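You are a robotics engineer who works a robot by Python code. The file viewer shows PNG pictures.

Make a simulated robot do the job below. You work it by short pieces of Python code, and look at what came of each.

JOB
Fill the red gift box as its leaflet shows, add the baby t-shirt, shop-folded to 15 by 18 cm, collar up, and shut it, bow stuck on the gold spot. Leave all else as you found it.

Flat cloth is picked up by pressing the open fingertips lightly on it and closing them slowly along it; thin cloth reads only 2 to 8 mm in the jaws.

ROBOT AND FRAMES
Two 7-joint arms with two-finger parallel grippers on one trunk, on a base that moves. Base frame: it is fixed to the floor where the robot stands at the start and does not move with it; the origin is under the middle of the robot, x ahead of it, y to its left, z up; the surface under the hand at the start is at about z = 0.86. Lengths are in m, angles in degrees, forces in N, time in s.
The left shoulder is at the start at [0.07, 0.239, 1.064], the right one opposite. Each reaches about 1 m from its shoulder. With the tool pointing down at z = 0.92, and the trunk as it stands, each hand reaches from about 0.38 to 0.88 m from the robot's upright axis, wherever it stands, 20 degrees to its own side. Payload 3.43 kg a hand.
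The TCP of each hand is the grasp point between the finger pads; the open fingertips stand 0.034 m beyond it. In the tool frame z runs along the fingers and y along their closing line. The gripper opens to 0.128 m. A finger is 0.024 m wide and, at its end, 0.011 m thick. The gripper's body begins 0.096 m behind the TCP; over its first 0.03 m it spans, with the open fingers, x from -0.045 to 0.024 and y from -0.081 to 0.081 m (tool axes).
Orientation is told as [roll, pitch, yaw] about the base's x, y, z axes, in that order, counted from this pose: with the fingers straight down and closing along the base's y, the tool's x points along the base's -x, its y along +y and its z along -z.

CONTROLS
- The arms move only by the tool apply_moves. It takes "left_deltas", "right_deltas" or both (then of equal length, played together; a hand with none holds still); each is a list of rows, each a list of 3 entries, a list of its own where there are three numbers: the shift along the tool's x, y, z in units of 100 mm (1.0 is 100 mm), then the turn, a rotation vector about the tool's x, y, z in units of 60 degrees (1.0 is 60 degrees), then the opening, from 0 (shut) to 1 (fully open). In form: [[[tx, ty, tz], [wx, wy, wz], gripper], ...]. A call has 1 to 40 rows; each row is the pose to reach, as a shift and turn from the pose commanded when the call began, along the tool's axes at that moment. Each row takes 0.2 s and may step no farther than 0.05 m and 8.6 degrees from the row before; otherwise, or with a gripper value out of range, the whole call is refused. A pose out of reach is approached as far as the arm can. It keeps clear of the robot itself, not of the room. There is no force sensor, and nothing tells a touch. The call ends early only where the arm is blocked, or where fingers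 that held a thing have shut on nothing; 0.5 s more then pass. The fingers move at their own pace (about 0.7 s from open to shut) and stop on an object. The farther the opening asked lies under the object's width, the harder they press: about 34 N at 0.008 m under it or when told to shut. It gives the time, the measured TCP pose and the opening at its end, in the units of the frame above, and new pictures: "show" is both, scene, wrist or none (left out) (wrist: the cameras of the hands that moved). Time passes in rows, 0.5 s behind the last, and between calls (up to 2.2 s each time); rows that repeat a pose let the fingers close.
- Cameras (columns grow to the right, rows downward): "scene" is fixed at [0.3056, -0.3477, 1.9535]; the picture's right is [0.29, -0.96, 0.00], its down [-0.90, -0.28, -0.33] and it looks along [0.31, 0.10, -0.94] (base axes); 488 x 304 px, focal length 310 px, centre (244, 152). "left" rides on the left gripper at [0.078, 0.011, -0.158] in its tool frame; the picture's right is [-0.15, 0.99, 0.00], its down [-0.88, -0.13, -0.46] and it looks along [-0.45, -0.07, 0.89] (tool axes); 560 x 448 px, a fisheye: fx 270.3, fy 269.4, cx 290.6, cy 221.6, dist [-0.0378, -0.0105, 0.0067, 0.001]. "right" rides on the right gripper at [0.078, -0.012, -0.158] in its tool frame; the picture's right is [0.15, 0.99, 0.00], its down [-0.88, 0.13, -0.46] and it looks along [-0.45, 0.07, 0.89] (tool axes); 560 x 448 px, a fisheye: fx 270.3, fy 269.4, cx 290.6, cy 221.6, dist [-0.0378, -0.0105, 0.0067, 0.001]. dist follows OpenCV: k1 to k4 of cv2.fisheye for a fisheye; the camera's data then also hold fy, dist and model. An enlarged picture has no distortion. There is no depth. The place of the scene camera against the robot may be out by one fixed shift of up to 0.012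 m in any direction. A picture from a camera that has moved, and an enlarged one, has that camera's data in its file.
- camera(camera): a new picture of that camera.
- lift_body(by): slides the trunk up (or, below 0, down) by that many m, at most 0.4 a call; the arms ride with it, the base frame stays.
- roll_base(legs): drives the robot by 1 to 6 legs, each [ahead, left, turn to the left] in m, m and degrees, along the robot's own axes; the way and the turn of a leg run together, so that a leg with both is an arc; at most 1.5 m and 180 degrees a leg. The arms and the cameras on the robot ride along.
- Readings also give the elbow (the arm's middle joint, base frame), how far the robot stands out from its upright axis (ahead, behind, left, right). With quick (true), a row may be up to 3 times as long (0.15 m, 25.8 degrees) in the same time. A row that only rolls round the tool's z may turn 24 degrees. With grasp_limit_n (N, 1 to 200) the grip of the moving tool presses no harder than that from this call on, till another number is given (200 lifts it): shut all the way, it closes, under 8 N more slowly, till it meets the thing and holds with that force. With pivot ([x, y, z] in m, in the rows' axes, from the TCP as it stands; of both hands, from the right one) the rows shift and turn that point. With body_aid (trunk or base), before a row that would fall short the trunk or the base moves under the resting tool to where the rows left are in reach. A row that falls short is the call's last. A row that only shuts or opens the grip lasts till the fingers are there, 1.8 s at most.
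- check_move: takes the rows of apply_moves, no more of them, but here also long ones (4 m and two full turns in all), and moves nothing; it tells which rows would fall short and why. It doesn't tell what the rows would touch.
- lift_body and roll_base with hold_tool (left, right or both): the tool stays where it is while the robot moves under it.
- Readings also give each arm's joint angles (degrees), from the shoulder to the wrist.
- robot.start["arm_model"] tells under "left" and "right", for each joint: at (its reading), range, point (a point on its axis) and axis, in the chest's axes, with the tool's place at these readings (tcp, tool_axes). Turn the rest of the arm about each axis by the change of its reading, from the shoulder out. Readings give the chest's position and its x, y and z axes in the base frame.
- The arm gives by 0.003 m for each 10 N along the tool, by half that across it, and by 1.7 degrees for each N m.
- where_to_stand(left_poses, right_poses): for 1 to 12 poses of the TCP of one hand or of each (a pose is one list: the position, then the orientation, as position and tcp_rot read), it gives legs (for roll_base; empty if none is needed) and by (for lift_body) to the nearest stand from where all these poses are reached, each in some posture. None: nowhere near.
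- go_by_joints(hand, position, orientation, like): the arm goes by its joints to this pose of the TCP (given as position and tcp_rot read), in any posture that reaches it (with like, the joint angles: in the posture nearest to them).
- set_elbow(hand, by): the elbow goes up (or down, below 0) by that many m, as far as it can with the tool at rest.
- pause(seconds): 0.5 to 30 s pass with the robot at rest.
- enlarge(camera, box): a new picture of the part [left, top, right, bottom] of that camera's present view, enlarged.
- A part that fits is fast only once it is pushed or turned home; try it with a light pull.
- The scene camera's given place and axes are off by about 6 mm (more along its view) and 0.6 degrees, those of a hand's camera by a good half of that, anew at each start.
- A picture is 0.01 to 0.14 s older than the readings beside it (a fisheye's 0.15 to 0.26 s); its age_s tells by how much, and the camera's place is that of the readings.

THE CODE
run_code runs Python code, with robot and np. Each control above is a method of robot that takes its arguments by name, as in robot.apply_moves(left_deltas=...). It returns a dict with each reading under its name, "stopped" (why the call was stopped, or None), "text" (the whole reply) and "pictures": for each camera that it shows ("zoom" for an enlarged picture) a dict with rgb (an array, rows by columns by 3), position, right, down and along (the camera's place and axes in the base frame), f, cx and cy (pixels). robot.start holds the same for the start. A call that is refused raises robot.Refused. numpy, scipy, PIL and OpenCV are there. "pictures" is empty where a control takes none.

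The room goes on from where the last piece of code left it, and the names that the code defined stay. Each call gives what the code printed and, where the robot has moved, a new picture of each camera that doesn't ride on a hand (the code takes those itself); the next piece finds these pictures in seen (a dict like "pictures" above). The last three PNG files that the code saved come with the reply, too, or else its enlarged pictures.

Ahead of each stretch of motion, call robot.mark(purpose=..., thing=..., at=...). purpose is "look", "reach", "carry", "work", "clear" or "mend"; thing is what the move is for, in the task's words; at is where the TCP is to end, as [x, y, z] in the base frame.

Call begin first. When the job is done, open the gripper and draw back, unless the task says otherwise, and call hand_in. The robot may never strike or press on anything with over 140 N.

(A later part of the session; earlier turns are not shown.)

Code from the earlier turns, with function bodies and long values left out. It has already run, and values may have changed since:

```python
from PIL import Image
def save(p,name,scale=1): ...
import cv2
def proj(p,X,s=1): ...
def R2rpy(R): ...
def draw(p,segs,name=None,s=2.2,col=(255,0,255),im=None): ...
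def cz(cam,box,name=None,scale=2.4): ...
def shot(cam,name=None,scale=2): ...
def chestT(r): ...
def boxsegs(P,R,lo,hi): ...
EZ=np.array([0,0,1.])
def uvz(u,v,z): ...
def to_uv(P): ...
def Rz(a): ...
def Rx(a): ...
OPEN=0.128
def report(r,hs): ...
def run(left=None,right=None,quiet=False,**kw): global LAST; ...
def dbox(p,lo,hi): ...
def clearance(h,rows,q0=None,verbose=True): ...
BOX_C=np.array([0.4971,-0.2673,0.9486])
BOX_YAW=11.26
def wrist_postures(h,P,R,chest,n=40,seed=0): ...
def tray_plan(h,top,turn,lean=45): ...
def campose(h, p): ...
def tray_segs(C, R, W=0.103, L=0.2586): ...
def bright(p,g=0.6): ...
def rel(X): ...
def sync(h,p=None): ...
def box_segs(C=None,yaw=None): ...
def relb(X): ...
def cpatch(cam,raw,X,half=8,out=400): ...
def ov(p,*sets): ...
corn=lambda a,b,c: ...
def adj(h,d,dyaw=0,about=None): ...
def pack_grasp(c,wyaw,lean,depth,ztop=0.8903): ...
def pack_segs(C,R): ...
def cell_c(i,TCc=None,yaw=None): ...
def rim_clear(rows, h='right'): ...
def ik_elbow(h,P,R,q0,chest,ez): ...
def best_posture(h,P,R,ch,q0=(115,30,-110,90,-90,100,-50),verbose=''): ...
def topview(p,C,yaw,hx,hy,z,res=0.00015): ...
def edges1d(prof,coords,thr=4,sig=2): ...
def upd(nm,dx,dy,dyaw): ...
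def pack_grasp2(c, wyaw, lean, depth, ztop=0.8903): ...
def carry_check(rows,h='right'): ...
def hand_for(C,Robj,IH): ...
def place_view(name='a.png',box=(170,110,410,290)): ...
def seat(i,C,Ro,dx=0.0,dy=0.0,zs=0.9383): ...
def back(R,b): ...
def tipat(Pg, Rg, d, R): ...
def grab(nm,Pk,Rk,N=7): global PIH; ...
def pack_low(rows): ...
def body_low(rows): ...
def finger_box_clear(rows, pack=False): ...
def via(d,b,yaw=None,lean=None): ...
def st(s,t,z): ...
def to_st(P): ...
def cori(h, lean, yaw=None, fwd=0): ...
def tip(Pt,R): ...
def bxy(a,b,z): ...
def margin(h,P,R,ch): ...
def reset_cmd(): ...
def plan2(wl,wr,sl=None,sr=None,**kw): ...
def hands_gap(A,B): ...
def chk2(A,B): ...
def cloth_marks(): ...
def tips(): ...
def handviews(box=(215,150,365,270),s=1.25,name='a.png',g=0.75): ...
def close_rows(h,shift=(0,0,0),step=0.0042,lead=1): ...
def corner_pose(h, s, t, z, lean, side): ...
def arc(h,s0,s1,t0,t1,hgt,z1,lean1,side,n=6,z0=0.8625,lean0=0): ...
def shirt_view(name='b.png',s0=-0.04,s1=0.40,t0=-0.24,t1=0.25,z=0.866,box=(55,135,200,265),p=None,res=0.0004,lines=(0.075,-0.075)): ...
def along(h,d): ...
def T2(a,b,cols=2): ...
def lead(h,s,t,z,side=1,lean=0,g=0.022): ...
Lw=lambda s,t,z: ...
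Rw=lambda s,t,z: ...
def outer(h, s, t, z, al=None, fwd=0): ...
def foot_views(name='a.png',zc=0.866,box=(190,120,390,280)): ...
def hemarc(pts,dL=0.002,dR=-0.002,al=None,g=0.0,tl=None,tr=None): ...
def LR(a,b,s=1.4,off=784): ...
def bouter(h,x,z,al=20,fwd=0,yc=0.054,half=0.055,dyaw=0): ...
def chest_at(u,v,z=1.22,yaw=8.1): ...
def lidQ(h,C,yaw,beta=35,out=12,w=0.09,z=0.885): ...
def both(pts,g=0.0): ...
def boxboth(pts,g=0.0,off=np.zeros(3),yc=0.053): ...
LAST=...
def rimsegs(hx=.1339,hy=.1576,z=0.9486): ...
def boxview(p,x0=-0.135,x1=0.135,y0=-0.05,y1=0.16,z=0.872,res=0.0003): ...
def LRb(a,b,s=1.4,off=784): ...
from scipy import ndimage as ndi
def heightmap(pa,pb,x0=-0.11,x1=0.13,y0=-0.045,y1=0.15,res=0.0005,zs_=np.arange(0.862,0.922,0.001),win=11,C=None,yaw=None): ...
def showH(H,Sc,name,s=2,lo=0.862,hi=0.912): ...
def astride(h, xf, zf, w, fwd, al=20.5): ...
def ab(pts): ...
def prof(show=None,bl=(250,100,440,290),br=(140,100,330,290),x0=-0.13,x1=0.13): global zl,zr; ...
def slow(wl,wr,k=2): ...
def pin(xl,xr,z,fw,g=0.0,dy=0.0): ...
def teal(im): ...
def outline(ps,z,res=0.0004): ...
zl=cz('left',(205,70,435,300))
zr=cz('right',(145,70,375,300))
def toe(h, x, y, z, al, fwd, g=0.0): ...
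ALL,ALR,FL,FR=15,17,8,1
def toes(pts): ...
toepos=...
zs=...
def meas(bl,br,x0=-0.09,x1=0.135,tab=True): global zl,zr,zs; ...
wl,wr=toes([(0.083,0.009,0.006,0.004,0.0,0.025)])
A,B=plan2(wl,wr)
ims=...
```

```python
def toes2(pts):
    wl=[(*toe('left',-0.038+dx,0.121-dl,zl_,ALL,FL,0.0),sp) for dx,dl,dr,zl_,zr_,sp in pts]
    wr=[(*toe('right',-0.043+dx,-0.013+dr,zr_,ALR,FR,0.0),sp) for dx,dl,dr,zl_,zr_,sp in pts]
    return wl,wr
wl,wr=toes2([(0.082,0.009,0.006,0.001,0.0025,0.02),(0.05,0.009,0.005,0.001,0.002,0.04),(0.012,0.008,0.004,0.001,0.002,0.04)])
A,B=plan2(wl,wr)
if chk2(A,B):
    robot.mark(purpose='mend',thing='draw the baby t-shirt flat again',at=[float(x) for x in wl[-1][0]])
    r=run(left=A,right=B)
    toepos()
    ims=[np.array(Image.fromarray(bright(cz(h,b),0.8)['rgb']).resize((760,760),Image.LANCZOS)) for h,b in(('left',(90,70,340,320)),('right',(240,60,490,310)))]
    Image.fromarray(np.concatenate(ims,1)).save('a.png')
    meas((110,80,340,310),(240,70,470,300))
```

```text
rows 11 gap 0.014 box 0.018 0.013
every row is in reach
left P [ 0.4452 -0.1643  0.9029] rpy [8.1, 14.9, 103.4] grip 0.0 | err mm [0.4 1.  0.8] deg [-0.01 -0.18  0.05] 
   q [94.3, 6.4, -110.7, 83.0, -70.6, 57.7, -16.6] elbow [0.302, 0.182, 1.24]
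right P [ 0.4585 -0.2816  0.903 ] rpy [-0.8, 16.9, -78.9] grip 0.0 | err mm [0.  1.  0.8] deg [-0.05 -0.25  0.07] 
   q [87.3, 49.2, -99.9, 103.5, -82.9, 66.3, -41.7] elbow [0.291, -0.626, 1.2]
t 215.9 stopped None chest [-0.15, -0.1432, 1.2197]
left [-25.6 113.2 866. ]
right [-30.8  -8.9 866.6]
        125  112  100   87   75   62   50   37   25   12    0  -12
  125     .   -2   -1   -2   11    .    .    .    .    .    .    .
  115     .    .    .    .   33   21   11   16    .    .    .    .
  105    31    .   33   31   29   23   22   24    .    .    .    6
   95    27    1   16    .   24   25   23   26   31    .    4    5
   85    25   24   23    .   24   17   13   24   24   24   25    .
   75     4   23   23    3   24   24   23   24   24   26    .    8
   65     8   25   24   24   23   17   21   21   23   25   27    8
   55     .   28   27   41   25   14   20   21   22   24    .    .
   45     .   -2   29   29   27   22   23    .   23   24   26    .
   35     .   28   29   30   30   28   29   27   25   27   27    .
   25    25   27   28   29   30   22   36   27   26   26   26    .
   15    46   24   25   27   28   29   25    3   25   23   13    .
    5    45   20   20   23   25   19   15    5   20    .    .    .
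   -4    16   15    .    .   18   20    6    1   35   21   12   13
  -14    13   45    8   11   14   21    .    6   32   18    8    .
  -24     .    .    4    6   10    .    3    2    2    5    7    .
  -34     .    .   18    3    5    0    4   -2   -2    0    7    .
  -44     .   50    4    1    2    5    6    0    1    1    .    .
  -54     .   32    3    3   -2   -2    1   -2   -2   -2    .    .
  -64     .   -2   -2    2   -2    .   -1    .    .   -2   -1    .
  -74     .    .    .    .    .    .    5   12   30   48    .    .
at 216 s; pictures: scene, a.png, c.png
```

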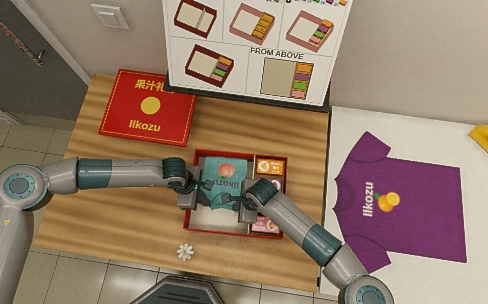

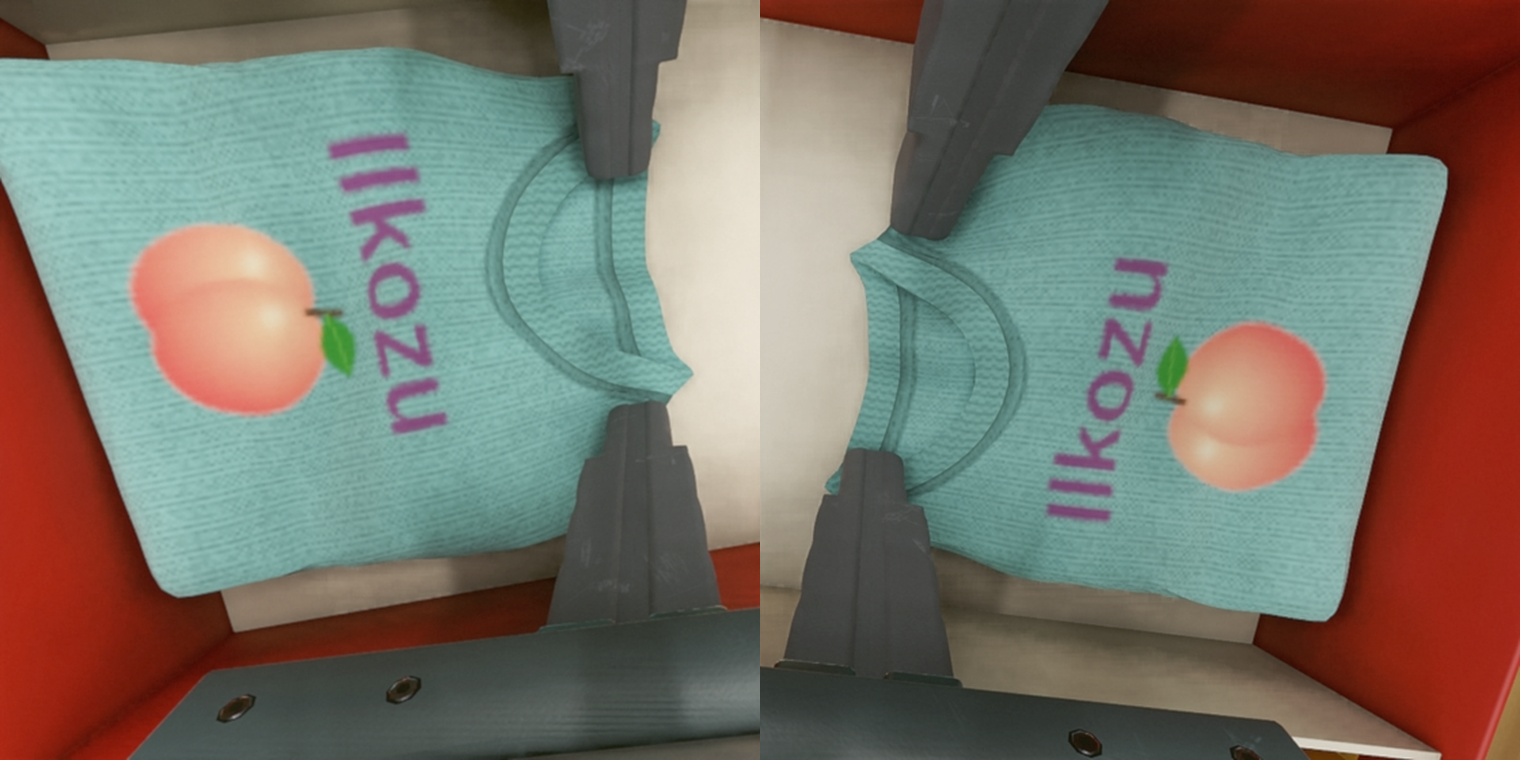

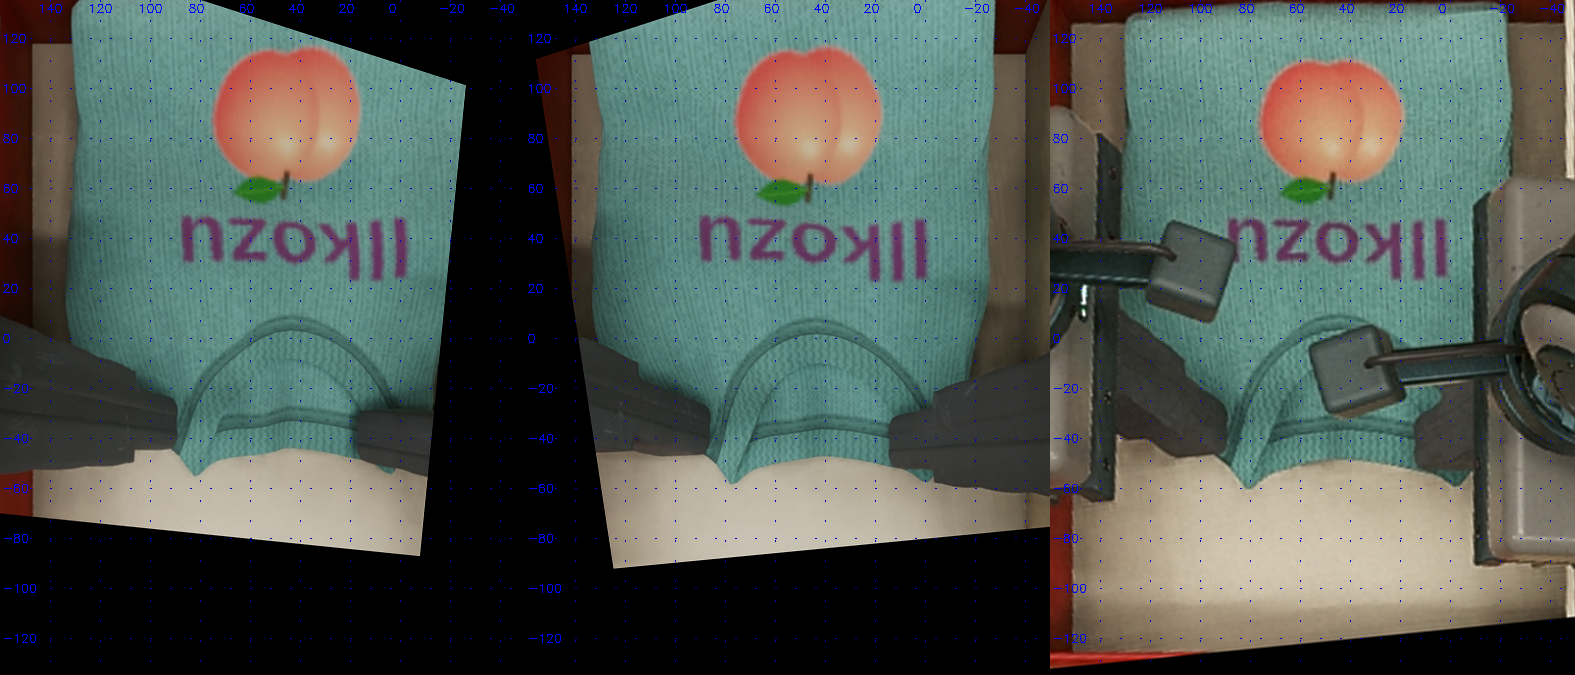

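```python
zl=cz('left',(60,70,260,290)); zr=cz('right',(330,80,530,290)); zs=cz('scene',(185,145,265,225))
def topedge(p,xw):
    # height of the crease's silhouette, taken in the plane x=xw
    Y=np.arange(0.135,-0.035,-0.0005); Z=np.arange(0.93,0.862,-0.0005)
    Pw=np.array([[bxy(xw,y,z) for y in Y] for z in Z]); uv=proj(p,Pw.reshape(-1,3)).astype(np.float32).reshape(len(Z),len(Y),2)
    im=cv2.remap(np.asarray(p['rgb']).astype(np.uint8),uv[...,0],uv[...,1],cv2.INTER_LINEAR); m=teal(im)
    return [round((Z[np.argmax(m[:,j])]-0.862)*1000) if m[:,j].any() else None for j in range(20,len(Y),25)]
for xw in(0.129,0.125,0.121):
    print(xw,'L',topedge(zl,xw)); print(xw,'R',topedge(zr,xw)); print(xw,'S',topedge(zs,xw))
save(zs,'b.png',2.6)
ims=[np.array(Image.fromarray(bright(z,0.8)['rgb']).resize((700,700),Image.LANCZOS)) for z in(zl,zr)]
Image.fromarray(np.concatenate(ims,1)).save('a.png')
```

```text
0.129 L [30, 32, 32, 33, 33, 34, 34, 34, 35, 35, 36, 37, 35]
0.129 R [30, 31, 31, 31, 31, 31, 32, 32, 33, 34, 35, 36, 30]
0.129 S [17, 23, 27, 30, 34, 33, 33, 33, 33, 33, 29, 32, None]
0.125 L [34, 37, 37, 38, 38, 38, 39, 39, 40, 40, 41, 42, 36]
0.125 R [33, 35, 35, 35, 35, 36, 36, 36, 37, 38, 39, 40, 32]
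0.125 S [29, 35, 39, 43, 46, 47, 46, 45, 46, 46, 42, 45, None]
0.121 L [38, 42, 42, 43, 43, 43, 44, 44, 45, 45, 46, 47, 36]
0.121 R [36, 39, 39, 39, 39, 40, 40, 41, 41, 42, 43, 44, 32]
0.121 S [39, 47, 51, 55, 58, 60, 59, 59, 58, 58, 56, 58, None]
at 216 s; pictures: b.png, a.png
```

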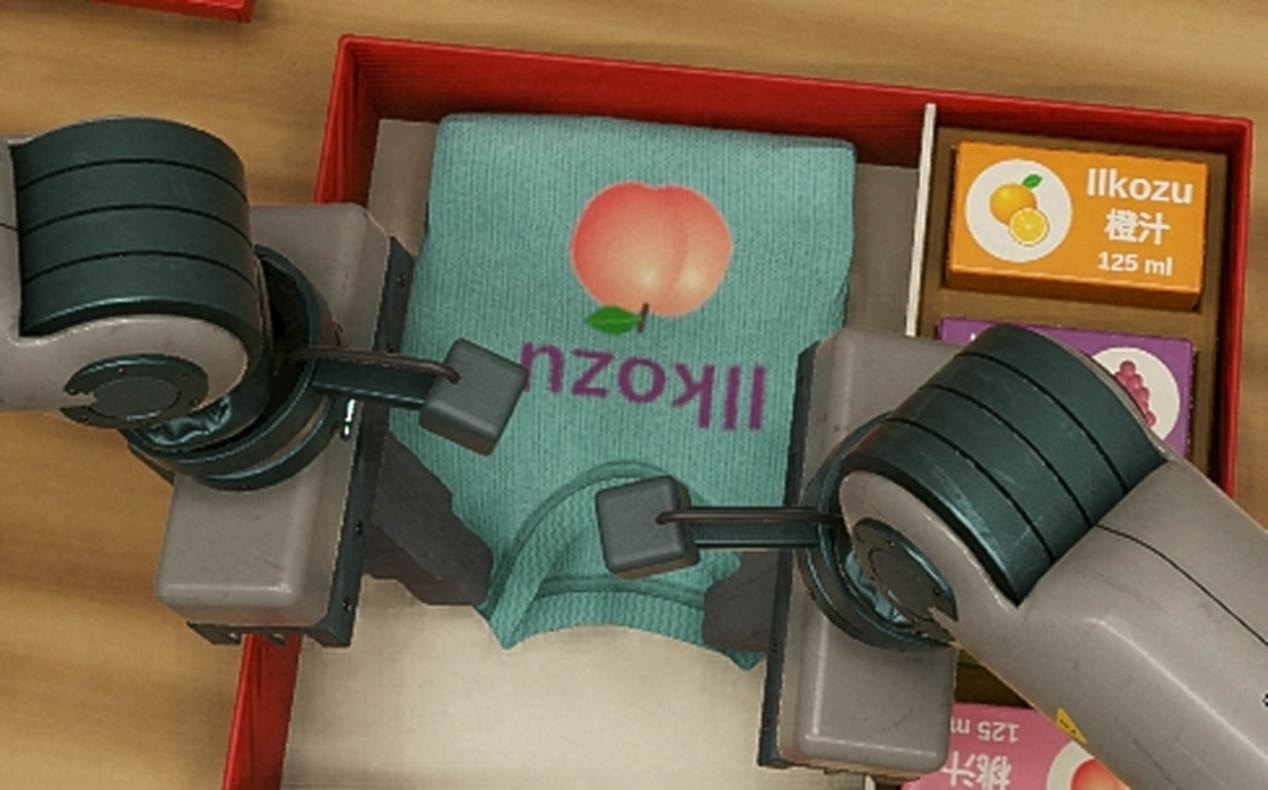

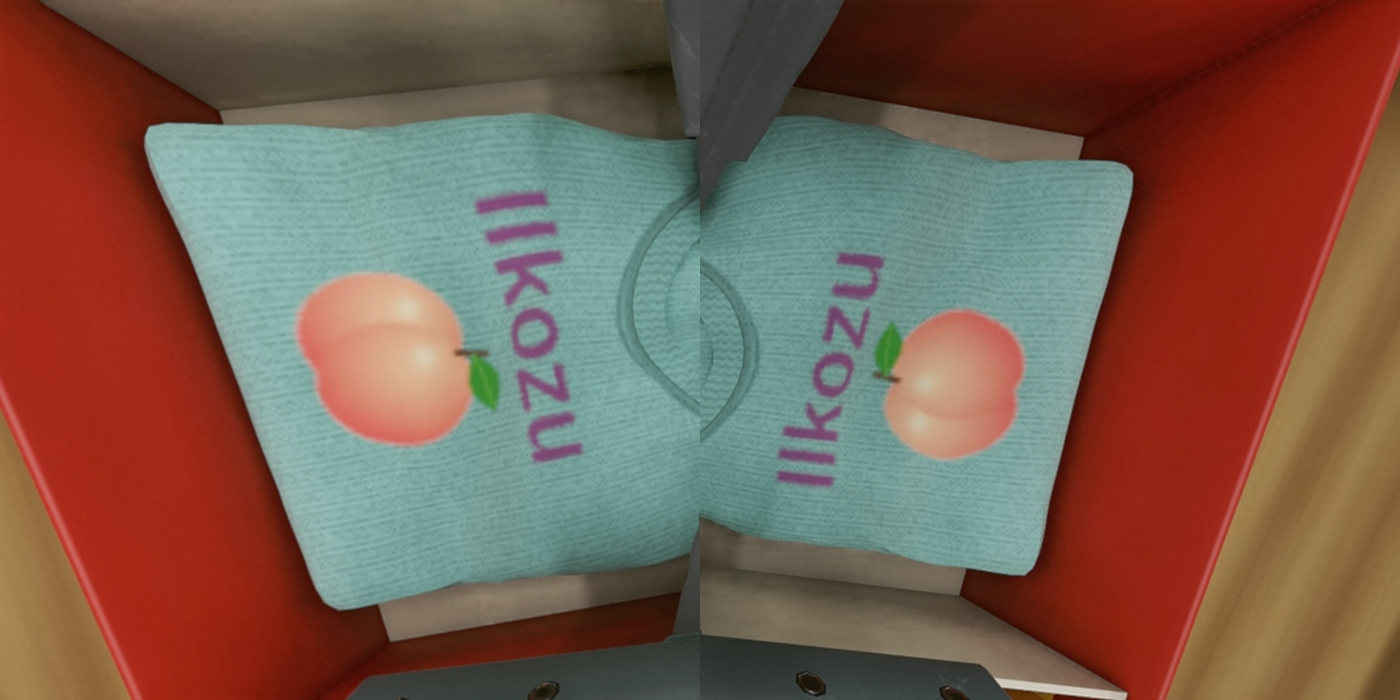

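```python
wl,wr=toes2([(0.012,0.008,0.004,0.016,0.016,0.04),(0.03,0.006,0.004,0.06,0.06,0.10),(0.06,0.0,0.004,0.115,0.115,0.14)])
wl[-1]=(*wl[-1][:2],0.03,0.14); wr[-1]=(*wr[-1][:2],0.03,0.14)
A,B=plan2(wl,wr)
if chk2(A,B):
    robot.mark(purpose='clear',thing='let go of the folded baby t-shirt',at=[float(x) for x in wl[-1][0]])
    r=run(left=A,right=B)
    zl=cz('left',(190,60,420,290)); zr=cz('right',(170,50,400,280)); zs=cz('scene',(185,145,265,225))
    for z in (0.870,0.880,0.890):
        M,xs,ys=outline((zl,zr),z)
        for nm,m in zip(('L','R'),M):
            m=ndi.binary_opening(m,iterations=3); i,j=np.nonzero(m); pts=np.stack([xs[i],ys[j]],1).astype(np.float32)*1000
            rc=cv2.minAreaRect(pts); print(z,nm,'x',np.round([pts[:,0].min(),pts[:,0].max()],1),'y',np.round([pts[:,1].min(),pts[:,1].max()],1),'rect',np.round(rc[1],1),round(rc[2],1))
    Image.fromarray(np.concatenate([boxview(z,z=0.882,res=0.0004) for z in(zl,zr,zs)],1)).save('c.png')
    ims=[np.array(Image.fromarray(bright(z,0.9)['rgb']).resize((700,700),Image.LANCZOS)) for z in(zl,zr)]
    Image.fromarray(np.concatenate(ims,1)).save('a.png')
```

```text
rows 8 gap 0.016 box 0.019 0.014
every row is in reach
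left P [ 0.4905 -0.147   1.0156] rpy [8.4, 14.8, 103.5] grip 0.0302 | err mm [ 0.2  1.1 -0.5] deg [0.02 0.13 0.07] 
   q [100.4, 6.7, -104.0, 74.3, -63.0, 69.9, -23.9] elbow [0.296, 0.183, 1.291]
right P [ 0.5056 -0.2721  1.0161] rpy [-0.8, 17.1, -79.0] grip 0.03 | err mm [0.  1.1 0.9] deg [ 0.15 -0.21 -0.03] 
   q [95.6, 45.5, -95.0, 94.8, -73.7, 77.0, -45.6] elbow [0.306, -0.604, 1.251]
t 218.1 stopped None chest [-0.1497, -0.1432, 1.2215]
0.87 L x [-54.2 139.4] y [-32.8 138. ] rect [168.4 193.4] 86.5
0.87 R x [-54.6 140.6] y [-29.2 140. ] rect [169.2 195.2] 90.0
0.88 L x [-51.4 135.8] y [-29.2 136.4] rect [163.1 187.1] 86.5
0.88 R x [-53.  136.6] y [-27.6 136.4] rect [189.6 164. ] 0.0
0.89 L x [-48.6 132.6] y [-25.6 134.8] rect [157.9 181. ] 86.4
0.89 R x [-51.  132.2] y [-26.  132.8] rect [182.8 158.9] 0.2
at 218 s; pictures: scene, c.png, a.png
```

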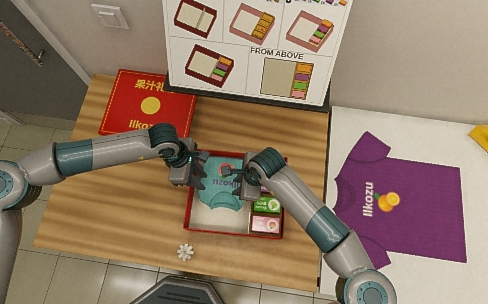

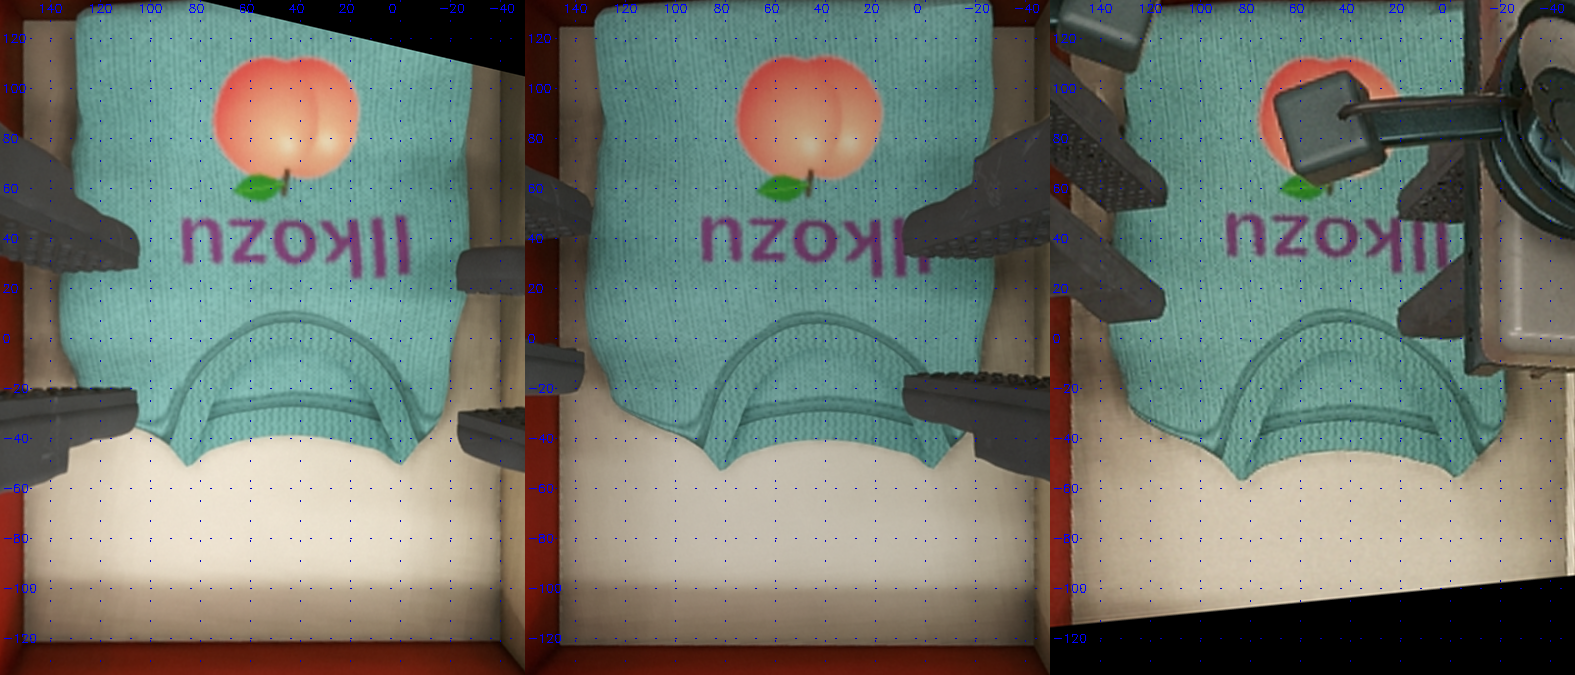

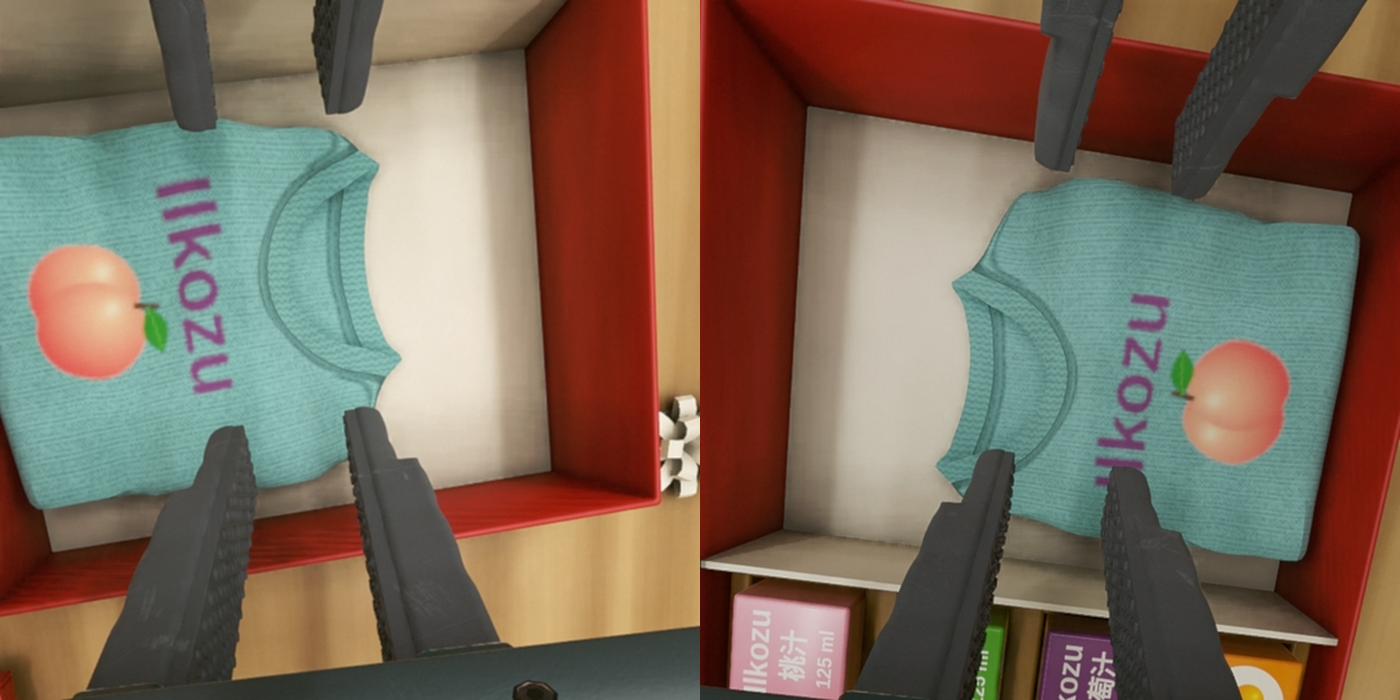

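```python
pr=shot('right','a.png',2); 
zs=cz('scene',(92,62,205,155),'b.png',2.6)
```

```text
at 218 s; pictures: a.png, b.png
```

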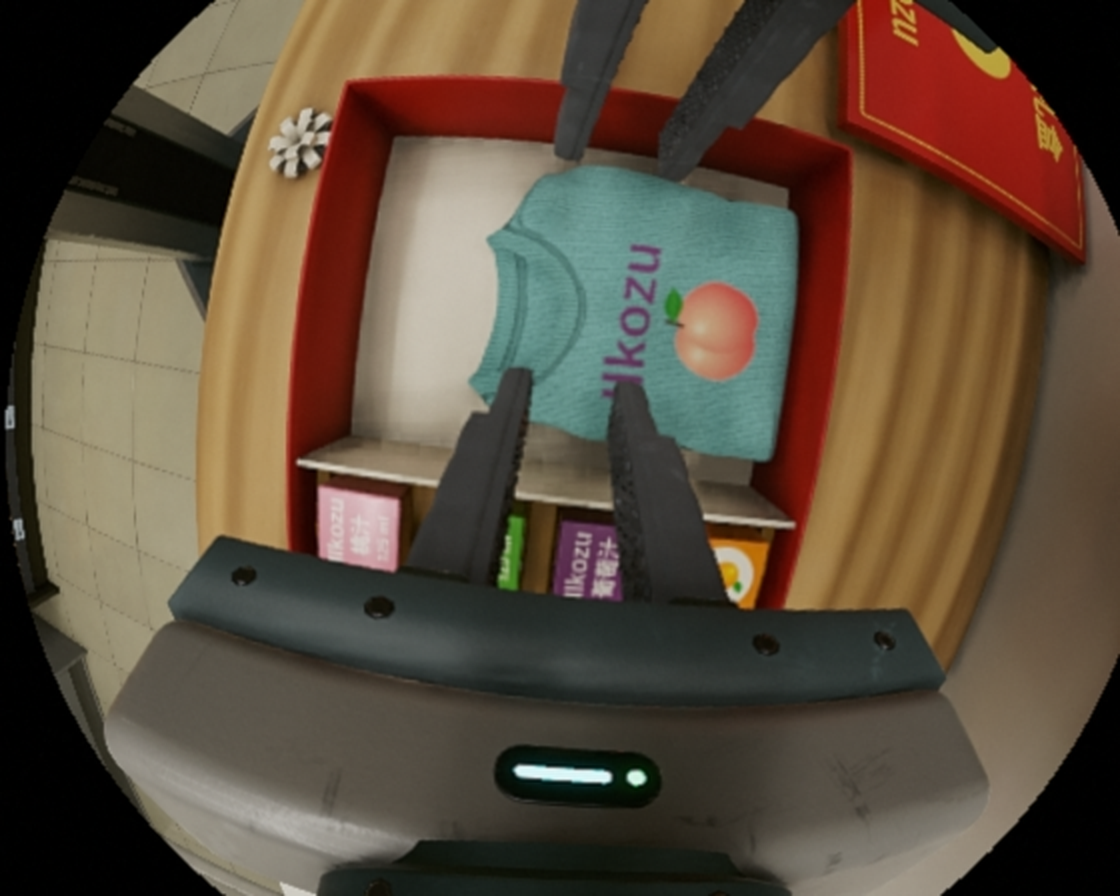

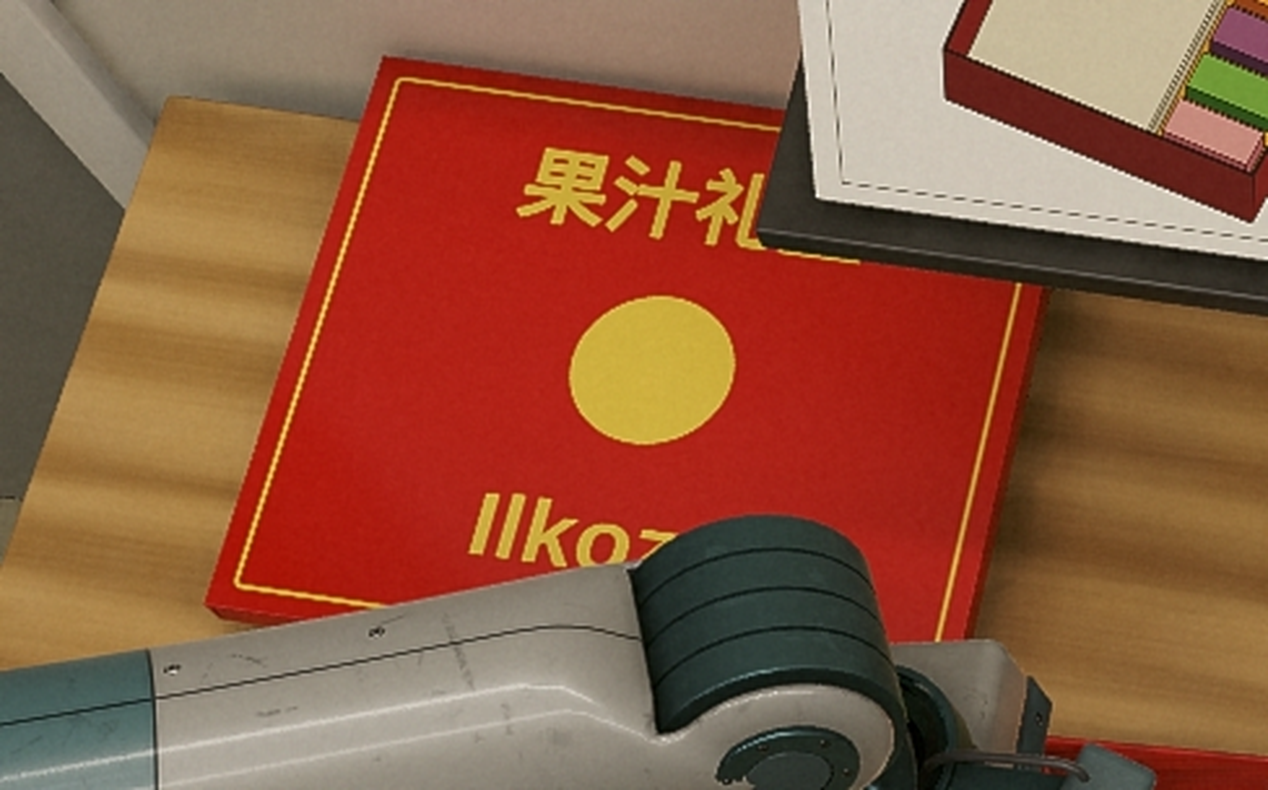

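```python
LW,LD=0.323,0.2755
LID_YAW=8.35; LID_C=np.array([(0.6111+0.8366)/2,(-0.0365+0.3231)/2,0.9033])
def lidsegs(C=None,R=None,hh=0.0163,w=None,d=None):
    C=LID_C if C is None else C; R=Rz(LID_YAW) if R is None else R; w=w or LW; d=d or LD
    return boxsegs(C,R,(-d/2,-w/2,-hh),(d/2,w/2,0))
z1=cz('right',(405,20,475,90)); z2=cz('right',(490,80,556,146))
ims=[draw(bright(z,0.7),lidsegs(),None,1.4,col=(0,255,255)) for z in(z1,z2)]
Image.fromarray(np.concatenate(ims,1)).save('a.png')
draw(zs,lidsegs(),'b.png',2.6,col=(0,255,255))
print(LID_C,to_uv(LID_C))
```

```text
[0.7238 0.1433 0.9033] [0.737  0.0369 0.9033]
at 218 s; pictures: a.png, b.png
```

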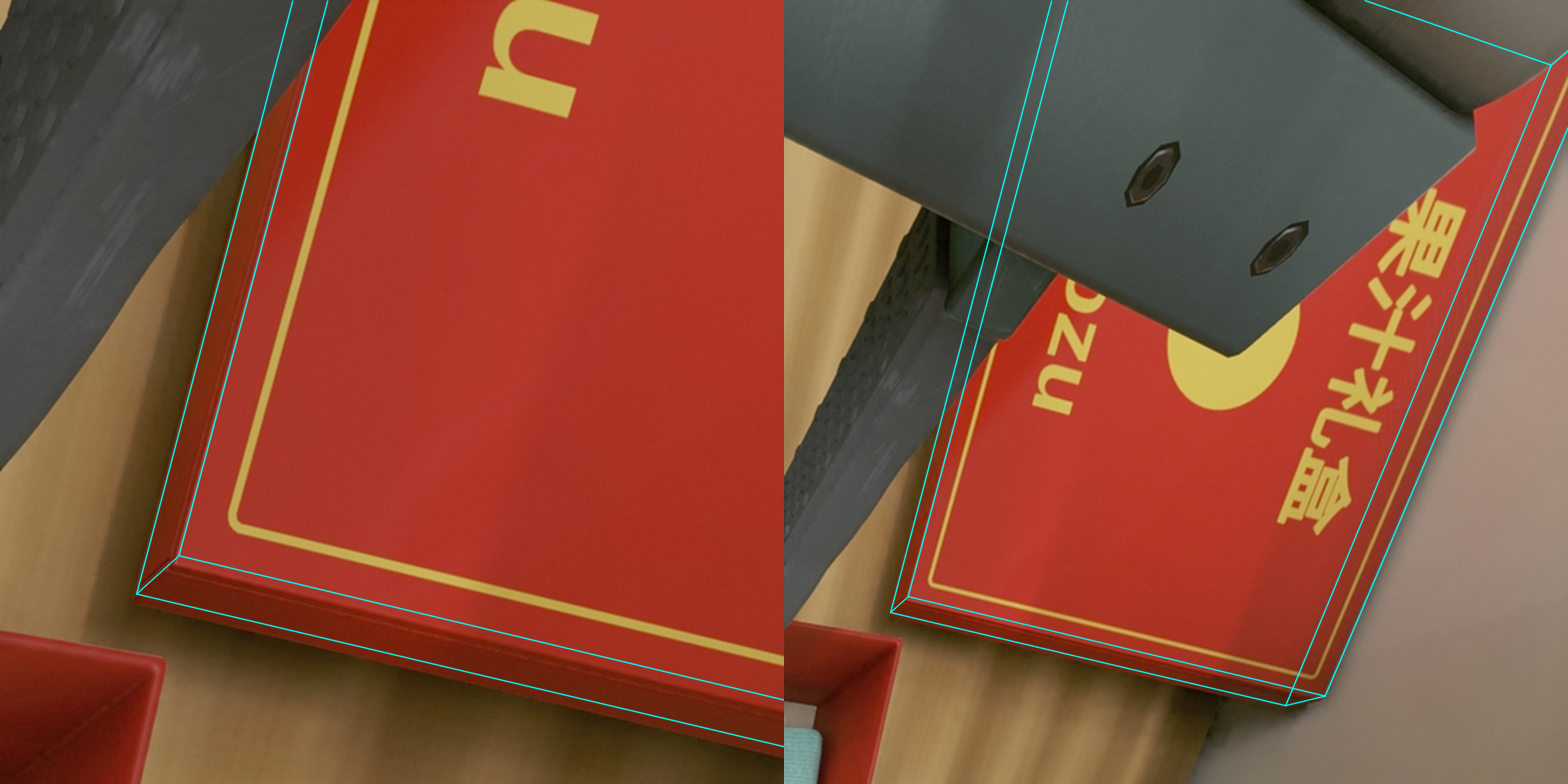

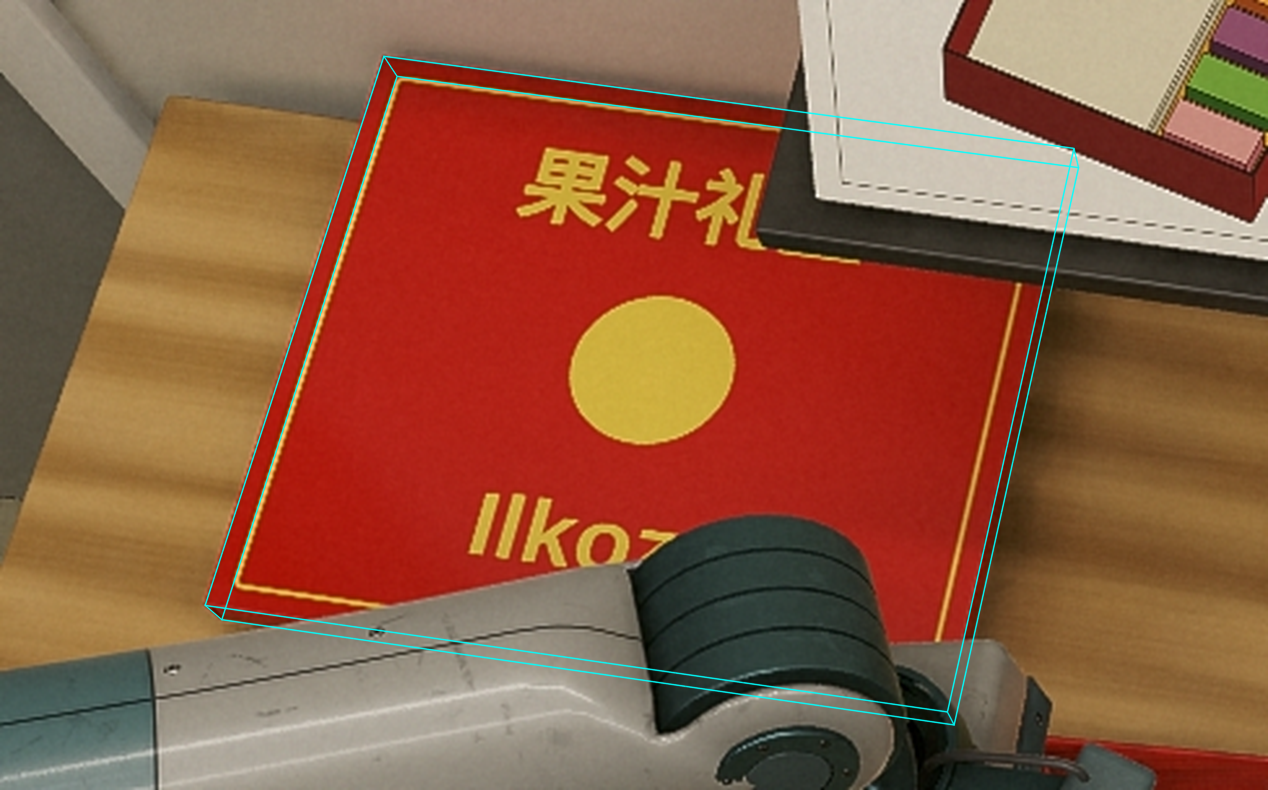

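```python
BETA,OUT,WL=35,2,0.020
def lidS(h,C,RL,gap=0.0,dz=0.0,dx=0.0,beta=None):
    sg=1 if h=='left' else -1; beta=BETA if beta is None else beta
    R=RL@Rx(-sg*OUT)@cori(h,0,yaw=0,fwd=-beta)
    # the point midway between the fingers, on their inner side, meets the skirt 11 mm under the lid's top
    zt=0.034-(0.0053+(WL+0.011)/2*np.sin(np.radians(beta)))/np.cos(np.radians(beta))
    return C+RL@np.array([dx,sg*(LW/2+gap),-0.011+dz])-R@np.array([.012,0,zt]),R
RL0=Rz(LID_YAW)
for h in('left','right'):
    P,R=lidS(h,LID_C,RL0); print(h,to_uv(P),R2rpy(R),'x axis',np.round(R[:,0],2))
    print([np.round(to_uv(P+R@np.array([.012,y,.034])),4) for y in(-.021,-.0155,-.01,.01,.0155,.021)])
    ch=chestT(LAST)
    print(margin(h,P,R,ch),margin(h,*lidS(h,BOX_C+EZ*0.003,Rz(BOX_YAW)),ch),margin(h,*lidS(h,BOX_C+EZ*0.05,Rz(BOX_YAW)),ch))
```

```text
left [0.7273 0.2109 0.9055] [-35.     2.    98.35] x axis [ 0.15 -0.99  0.03]
[array([0.7641, 0.1984, 0.8902]), array([0.7596, 0.1982, 0.887 ]), array([0.755 , 0.1981, 0.8839]), array([0.7387, 0.1977, 0.8724]), array([0.7342, 0.1976, 0.8692]), array([0.7297, 0.1975, 0.8661])]
(np.float64(38.844884538576466), 5) (np.float64(29.28365740412402), 2) (np.float64(32.15335384788434), 2)
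right [ 0.7275 -0.1371  0.9055] [ 35.     2.   -81.65] x axis [-0.15  0.99  0.03]
[array([ 0.7298, -0.1237,  0.8661]), array([ 0.7343, -0.1238,  0.8692]), array([ 0.7388, -0.1239,  0.8724]), array([ 0.7552, -0.1243,  0.8839]), array([ 0.7597, -0.1244,  0.887 ]), array([ 0.7642, -0.1245,  0.8902])]
(np.float64(22.16615931078146), 2) (np.float64(26.352901815278813), 4) (np.float64(25.353228792182534), 4)
at 218 s; pictures: none, as the robot has not moved
```

```python
wl=[(*lidS('left',LID_C+uvz(-0.20,-0.25,0),RL0,dz=0.135,beta=10),WL),(*lidS('left',LID_C+uvz(-0.11,-0.08,0),RL0,dz=0.105,beta=26),WL),(*lidS('left',LID_C,RL0,gap=0.012,dz=0.045,dx=-0.03),WL),(*lidS('left',LID_C,RL0,gap=0.009,dz=0.0),WL,0.09)]
wr=[(*lidS('right',LID_C+uvz(-0.22,-0.12,0),RL0,dz=0.125,beta=16),WL),(*lidS('right',LID_C+uvz(-0.13,-0.04,0),RL0,dz=0.10,beta=30),WL),(*lidS('right',LID_C,RL0,gap=0.012,dz=0.035,dx=-0.04),WL),(*lidS('right',LID_C,RL0,gap=0.009,dz=0.0),WL,0.09)]
A,B=plan2(wl,wr,v=0.2,w=30)
print(chk2(A,B)); o=clearance('right',B); print([round(min(x[0],x[1]),3) for x in o]); o=clearance('left',A)
def lid_clear(rows,C=None,RL=None):
    C=LID_C if C is None else C; RL=RL0 if RL is None else RL; out=[]
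    for P,R,g in rows:
        w=g*OPEN/2
        pts=np.array([P+R@np.array([x,s*(w+t),z]) for x in(-.012,.012) for s in(-1,1) for z in np.linspace(-.096,.034,27) for t in (0,.011 if z>-.008 else .017)]+[P+R@np.array([x,y,-.096]) for x in(-.045,.024) for y in np.linspace(-.081,.081,9)])
        q=(pts-C)@RL; out.append(round(float(np.linalg.norm(np.maximum(0,np.maximum(np.array([-LD/2,-LW/2,-.0163])-q,q-np.array([LD/2,LW/2,0]))),axis=1).min()),3))
    return out
print(lid_clear(A)); print(lid_clear(B)); print(finger_box_clear(A)); print(finger_box_clear(B))
```

```text
rows 18 gap 0.019 box 0.039 0.012
every row is in reach
True
shelf clearance hand 0.032 arm 0.060; worst ik err 0.000 q end [  84.    2. -103.   44. -112.   51.  -36.]
[np.float64(0.103), np.float64(0.105), np.float64(0.103), np.float64(0.099), np.float64(0.093), np.float64(0.087), np.float64(0.079), np.float64(0.07), np.float64(0.061), np.float64(0.051), np.float64(0.042), np.float64(0.034), np.float64(0.032), np.float64(0.043), np.float64(0.056), np.float64(0.053), np.float64(0.051), np.float64(0.051)]
shelf clearance hand 0.069 arm 0.125; worst ik err 0.000 q end [  90.   31. -115.   54.  -92.   38.  -58.]
[0.152, 0.137, 0.132, 0.13, 0.127, 0.124, 0.118, 0.107, 0.092, 0.079, 0.068, 0.052, 0.033, 0.017, 0.01, 0.009, 0.009, 0.009]
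[0.235, 0.223, 0.21, 0.196, 0.182, 0.167, 0.15, 0.131, 0.109, 0.088, 0.072, 0.051, 0.029, 0.012, 0.01, 0.009, 0.008, 0.009]
[0.039, 0.053, 0.07, 0.095, 0.123, 0.152, 0.182, 0.212, 0.242, 0.272, 0.303, 0.338, 0.36, 0.373, 0.372, 0.371, 0.37, 0.37]
[0.062, 0.077, 0.091, 0.085, 0.079, 0.073, 0.065, 0.051, 0.037, 0.026, 0.029, 0.04, 0.048, 0.028, 0.014, 0.012, 0.023, 0.027]
at 218 s; pictures: scene
```

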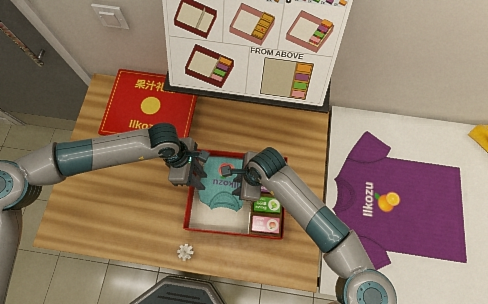

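```python
BODY=np.array([[x,y,z] for x in(-.045,-.02,0,.026) for y in np.linspace(-.081,.081,19) for z in(-.096,-.11,-.126)]+[[x,y,z] for x in(-.047,-.02,0,.03) for y in(-.088,.088) for z in np.linspace(-.126,-.175,6)])
def body_box(rows):
    out=[]
    for P,R,g in rows:
        q=(P+BODY@R.T-BOX_C)@Rz(BOX_YAW); out.append(round(float(np.linalg.norm(np.maximum(0,np.maximum(np.array([-.134,-.158,-.09])-q,q-np.array([.134,.158,0]))),axis=1).min()),3))
    return out
wr=[(*lidS('right',LID_C+uvz(-0.22,-0.115,0),RL0,dz=0.125,beta=17),WL),(*lidS('right',LID_C+uvz(-0.13,-0.03,0),RL0,dz=0.097,beta=32),WL),(*lidS('right',LID_C,RL0,gap=0.009,dz=0.03,dx=-0.018),WL),(*lidS('right',LID_C,RL0,gap=0.007,dz=0.0),WL,0.07)]
wl[2]=(*lidS('left',LID_C,RL0,gap=0.011,dz=0.03,dx=-0.018),WL); wl[3]=(*lidS('left',LID_C,RL0,gap=0.007,dz=0.0),WL,0.07)
A,B=plan2(wl,wr,v=0.19,w=30)
print(chk2(A,B)); o=clearance('right',B); print([float(round(min(x[0],x[1]),3)) for x in o])
print(lid_clear(A)); print(lid_clear(B)); print(body_box(B)); print(finger_box_clear(B))
```

```text
rows 18 gap 0.019 box 0.039 0.02
every row is in reach
True
shelf clearance hand 0.026 arm 0.054; worst ik err 0.000 q end [  84.    2. -102.   43. -112.   51.  -36.]
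[0.103, 0.106, 0.104, 0.101, 0.096, 0.09, 0.084, 0.077, 0.068, 0.059, 0.05, 0.037, 0.026, 0.037, 0.046, 0.045, 0.048, 0.051]
[0.152, 0.137, 0.132, 0.13, 0.128, 0.124, 0.119, 0.108, 0.094, 0.081, 0.07, 0.054, 0.032, 0.01, 0.01, 0.009, 0.008, 0.007]
[0.235, 0.222, 0.208, 0.194, 0.18, 0.165, 0.148, 0.128, 0.105, 0.083, 0.066, 0.05, 0.031, 0.013, 0.008, 0.007, 0.007, 0.007]
[0.152, 0.159, 0.162, 0.162, 0.16, 0.156, 0.147, 0.135, 0.12, 0.104, 0.091, 0.074, 0.054, 0.033, 0.019, 0.019, 0.013, 0.009]
[0.062, 0.078, 0.091, 0.085, 0.08, 0.074, 0.061, 0.047, 0.034, 0.024, 0.026, 0.04, 0.054, 0.034, 0.02, 0.021, 0.026, 0.027]
at 218 s; pictures: scene
```

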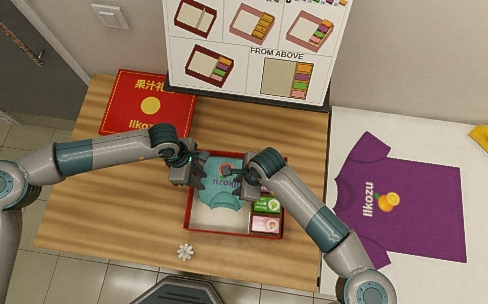

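```python
GX=0.005
wr=[(*lidS('right',LID_C+uvz(-0.22,-0.105,0),RL0,dz=0.122,beta=18),WL),(*lidS('right',LID_C+uvz(-0.135,-0.018,0),RL0,dz=0.088,beta=33),WL),(*lidS('right',LID_C,RL0,gap=0.009,dz=0.028,dx=GX-0.022),WL),(*lidS('right',LID_C,RL0,gap=0.007,dx=GX),WL,0.07)]
wl[2]=(*lidS('left',LID_C,RL0,gap=0.012,dz=0.032,dx=GX-0.022),WL); wl[3]=(*lidS('left',LID_C,RL0,gap=0.007,dx=GX),WL,0.07)
A,B=plan2(wl,wr,v=0.19,w=30)
ok=chk2(A,B); o=clearance('right',B); sc=min(min(x[0],x[1]) for x in o)
print(min(lid_clear(A)),min(lid_clear(B)),min(body_box(B)),min(finger_box_clear(B)))
if ok and sc>0.028 and min(body_box(B))>0.011 and min(finger_box_clear(B))>0.012:
    robot.mark(purpose='reach',thing='lid of the gift box',at=[float(x) for x in wl[-1][0]])
    r=run(left=A,right=B)
    handviews(box=(200,110,380,290))
    zs=cz('scene',(90,60,300,250),'b.png',2.6)
```

```text
rows 19 gap 0.016 box 0.039 0.013
every row is in reach
shelf clearance hand 0.035 arm 0.052; worst ik err 0.000 q end [  84.    1. -102.   41. -111.   51.  -38.]
0.007 0.007 0.011 0.013
at 218 s; pictures: scene
```

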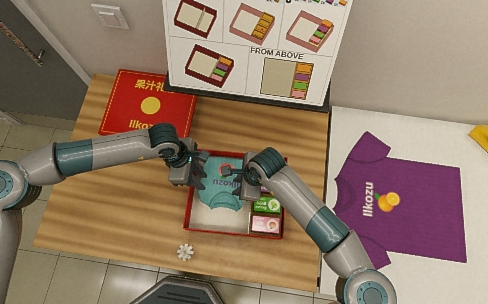

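```python
wr[1]=(*lidS('right',LID_C+uvz(-0.135,-0.018,0),RL0,dz=0.092,beta=33),WL); wr[2]=(*lidS('right',LID_C,RL0,gap=0.009,dz=0.033,dx=GX-0.02),WL)
wl[0]=(*lidS('left',LID_C+uvz(-0.19,-0.215,0),RL0,dz=0.135,beta=10),WL)
A,B=plan2(wl,wr,v=0.19,w=30)
ok=chk2(A,B); o=clearance('right',B); sc=min(min(x[0],x[1]) for x in o)
print(min(lid_clear(A)),min(lid_clear(B)),body_box(B),min(finger_box_clear(B)))
if ok and sc>0.028 and min(body_box(B))>=0.012 and min(finger_box_clear(B))>0.012:
    robot.mark(purpose='reach',thing='lid of the gift box',at=[float(x) for x in wl[-1][0]])
    r=run(left=A,right=B)
    handviews(box=(200,110,380,290))
    zs=cz('scene',(90,60,300,250),'b.png',2.6)
```

```text
rows 19 gap 0.026 box 0.039 0.016
every row is in reach
shelf clearance hand 0.029 arm 0.050; worst ik err 0.000 q end [  84.    1. -102.   41. -111.   51.  -38.]
0.007 0.007 [0.152, 0.158, 0.161, 0.161, 0.159, 0.156, 0.152, 0.142, 0.125, 0.106, 0.089, 0.075, 0.06, 0.043, 0.028, 0.022, 0.022, 0.015, 0.011] 0.016
at 218 s; pictures: scene
```

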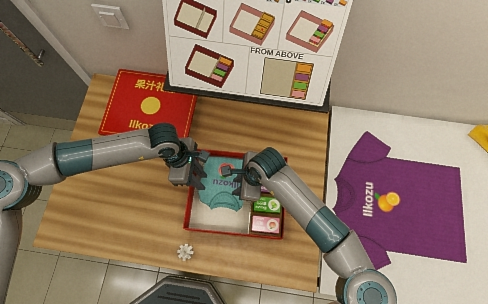

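```python
robot.mark(purpose='reach',thing='lid of the gift box',at=[float(x) for x in wl[-1][0]])
r=run(left=A,right=B)
handviews(box=(200,110,380,290))
zs=cz('scene',(90,60,300,250),'b.png',2.6)
```

```text
left P [0.6935 0.3224 0.9054] rpy [-35.0, 1.9, 98.1] grip 0.0211 | err mm [ 0.4  0.7 -0.1] deg [ 0.1   0.01 -0.25] 
   q [89.8, 30.5, -113.7, 53.9, -92.7, 38.2, -58.1] elbow [0.233, 0.348, 1.206]
right P [ 0.7462 -0.0348  0.9062] rpy [34.8, 2.0, -81.8] grip 0.0211 | err mm [0.6 1.6 0.7] deg [-0.03  0.2  -0.14] 
   q [85.1, 1.5, -103.8, 42.5, -110.0, 51.1, -36.4] elbow [0.367, -0.289, 1.176]
t 223.0 stopped None chest [-0.1492, -0.1402, 1.2204]
at 223 s; pictures: scene, a.png, b.png
```

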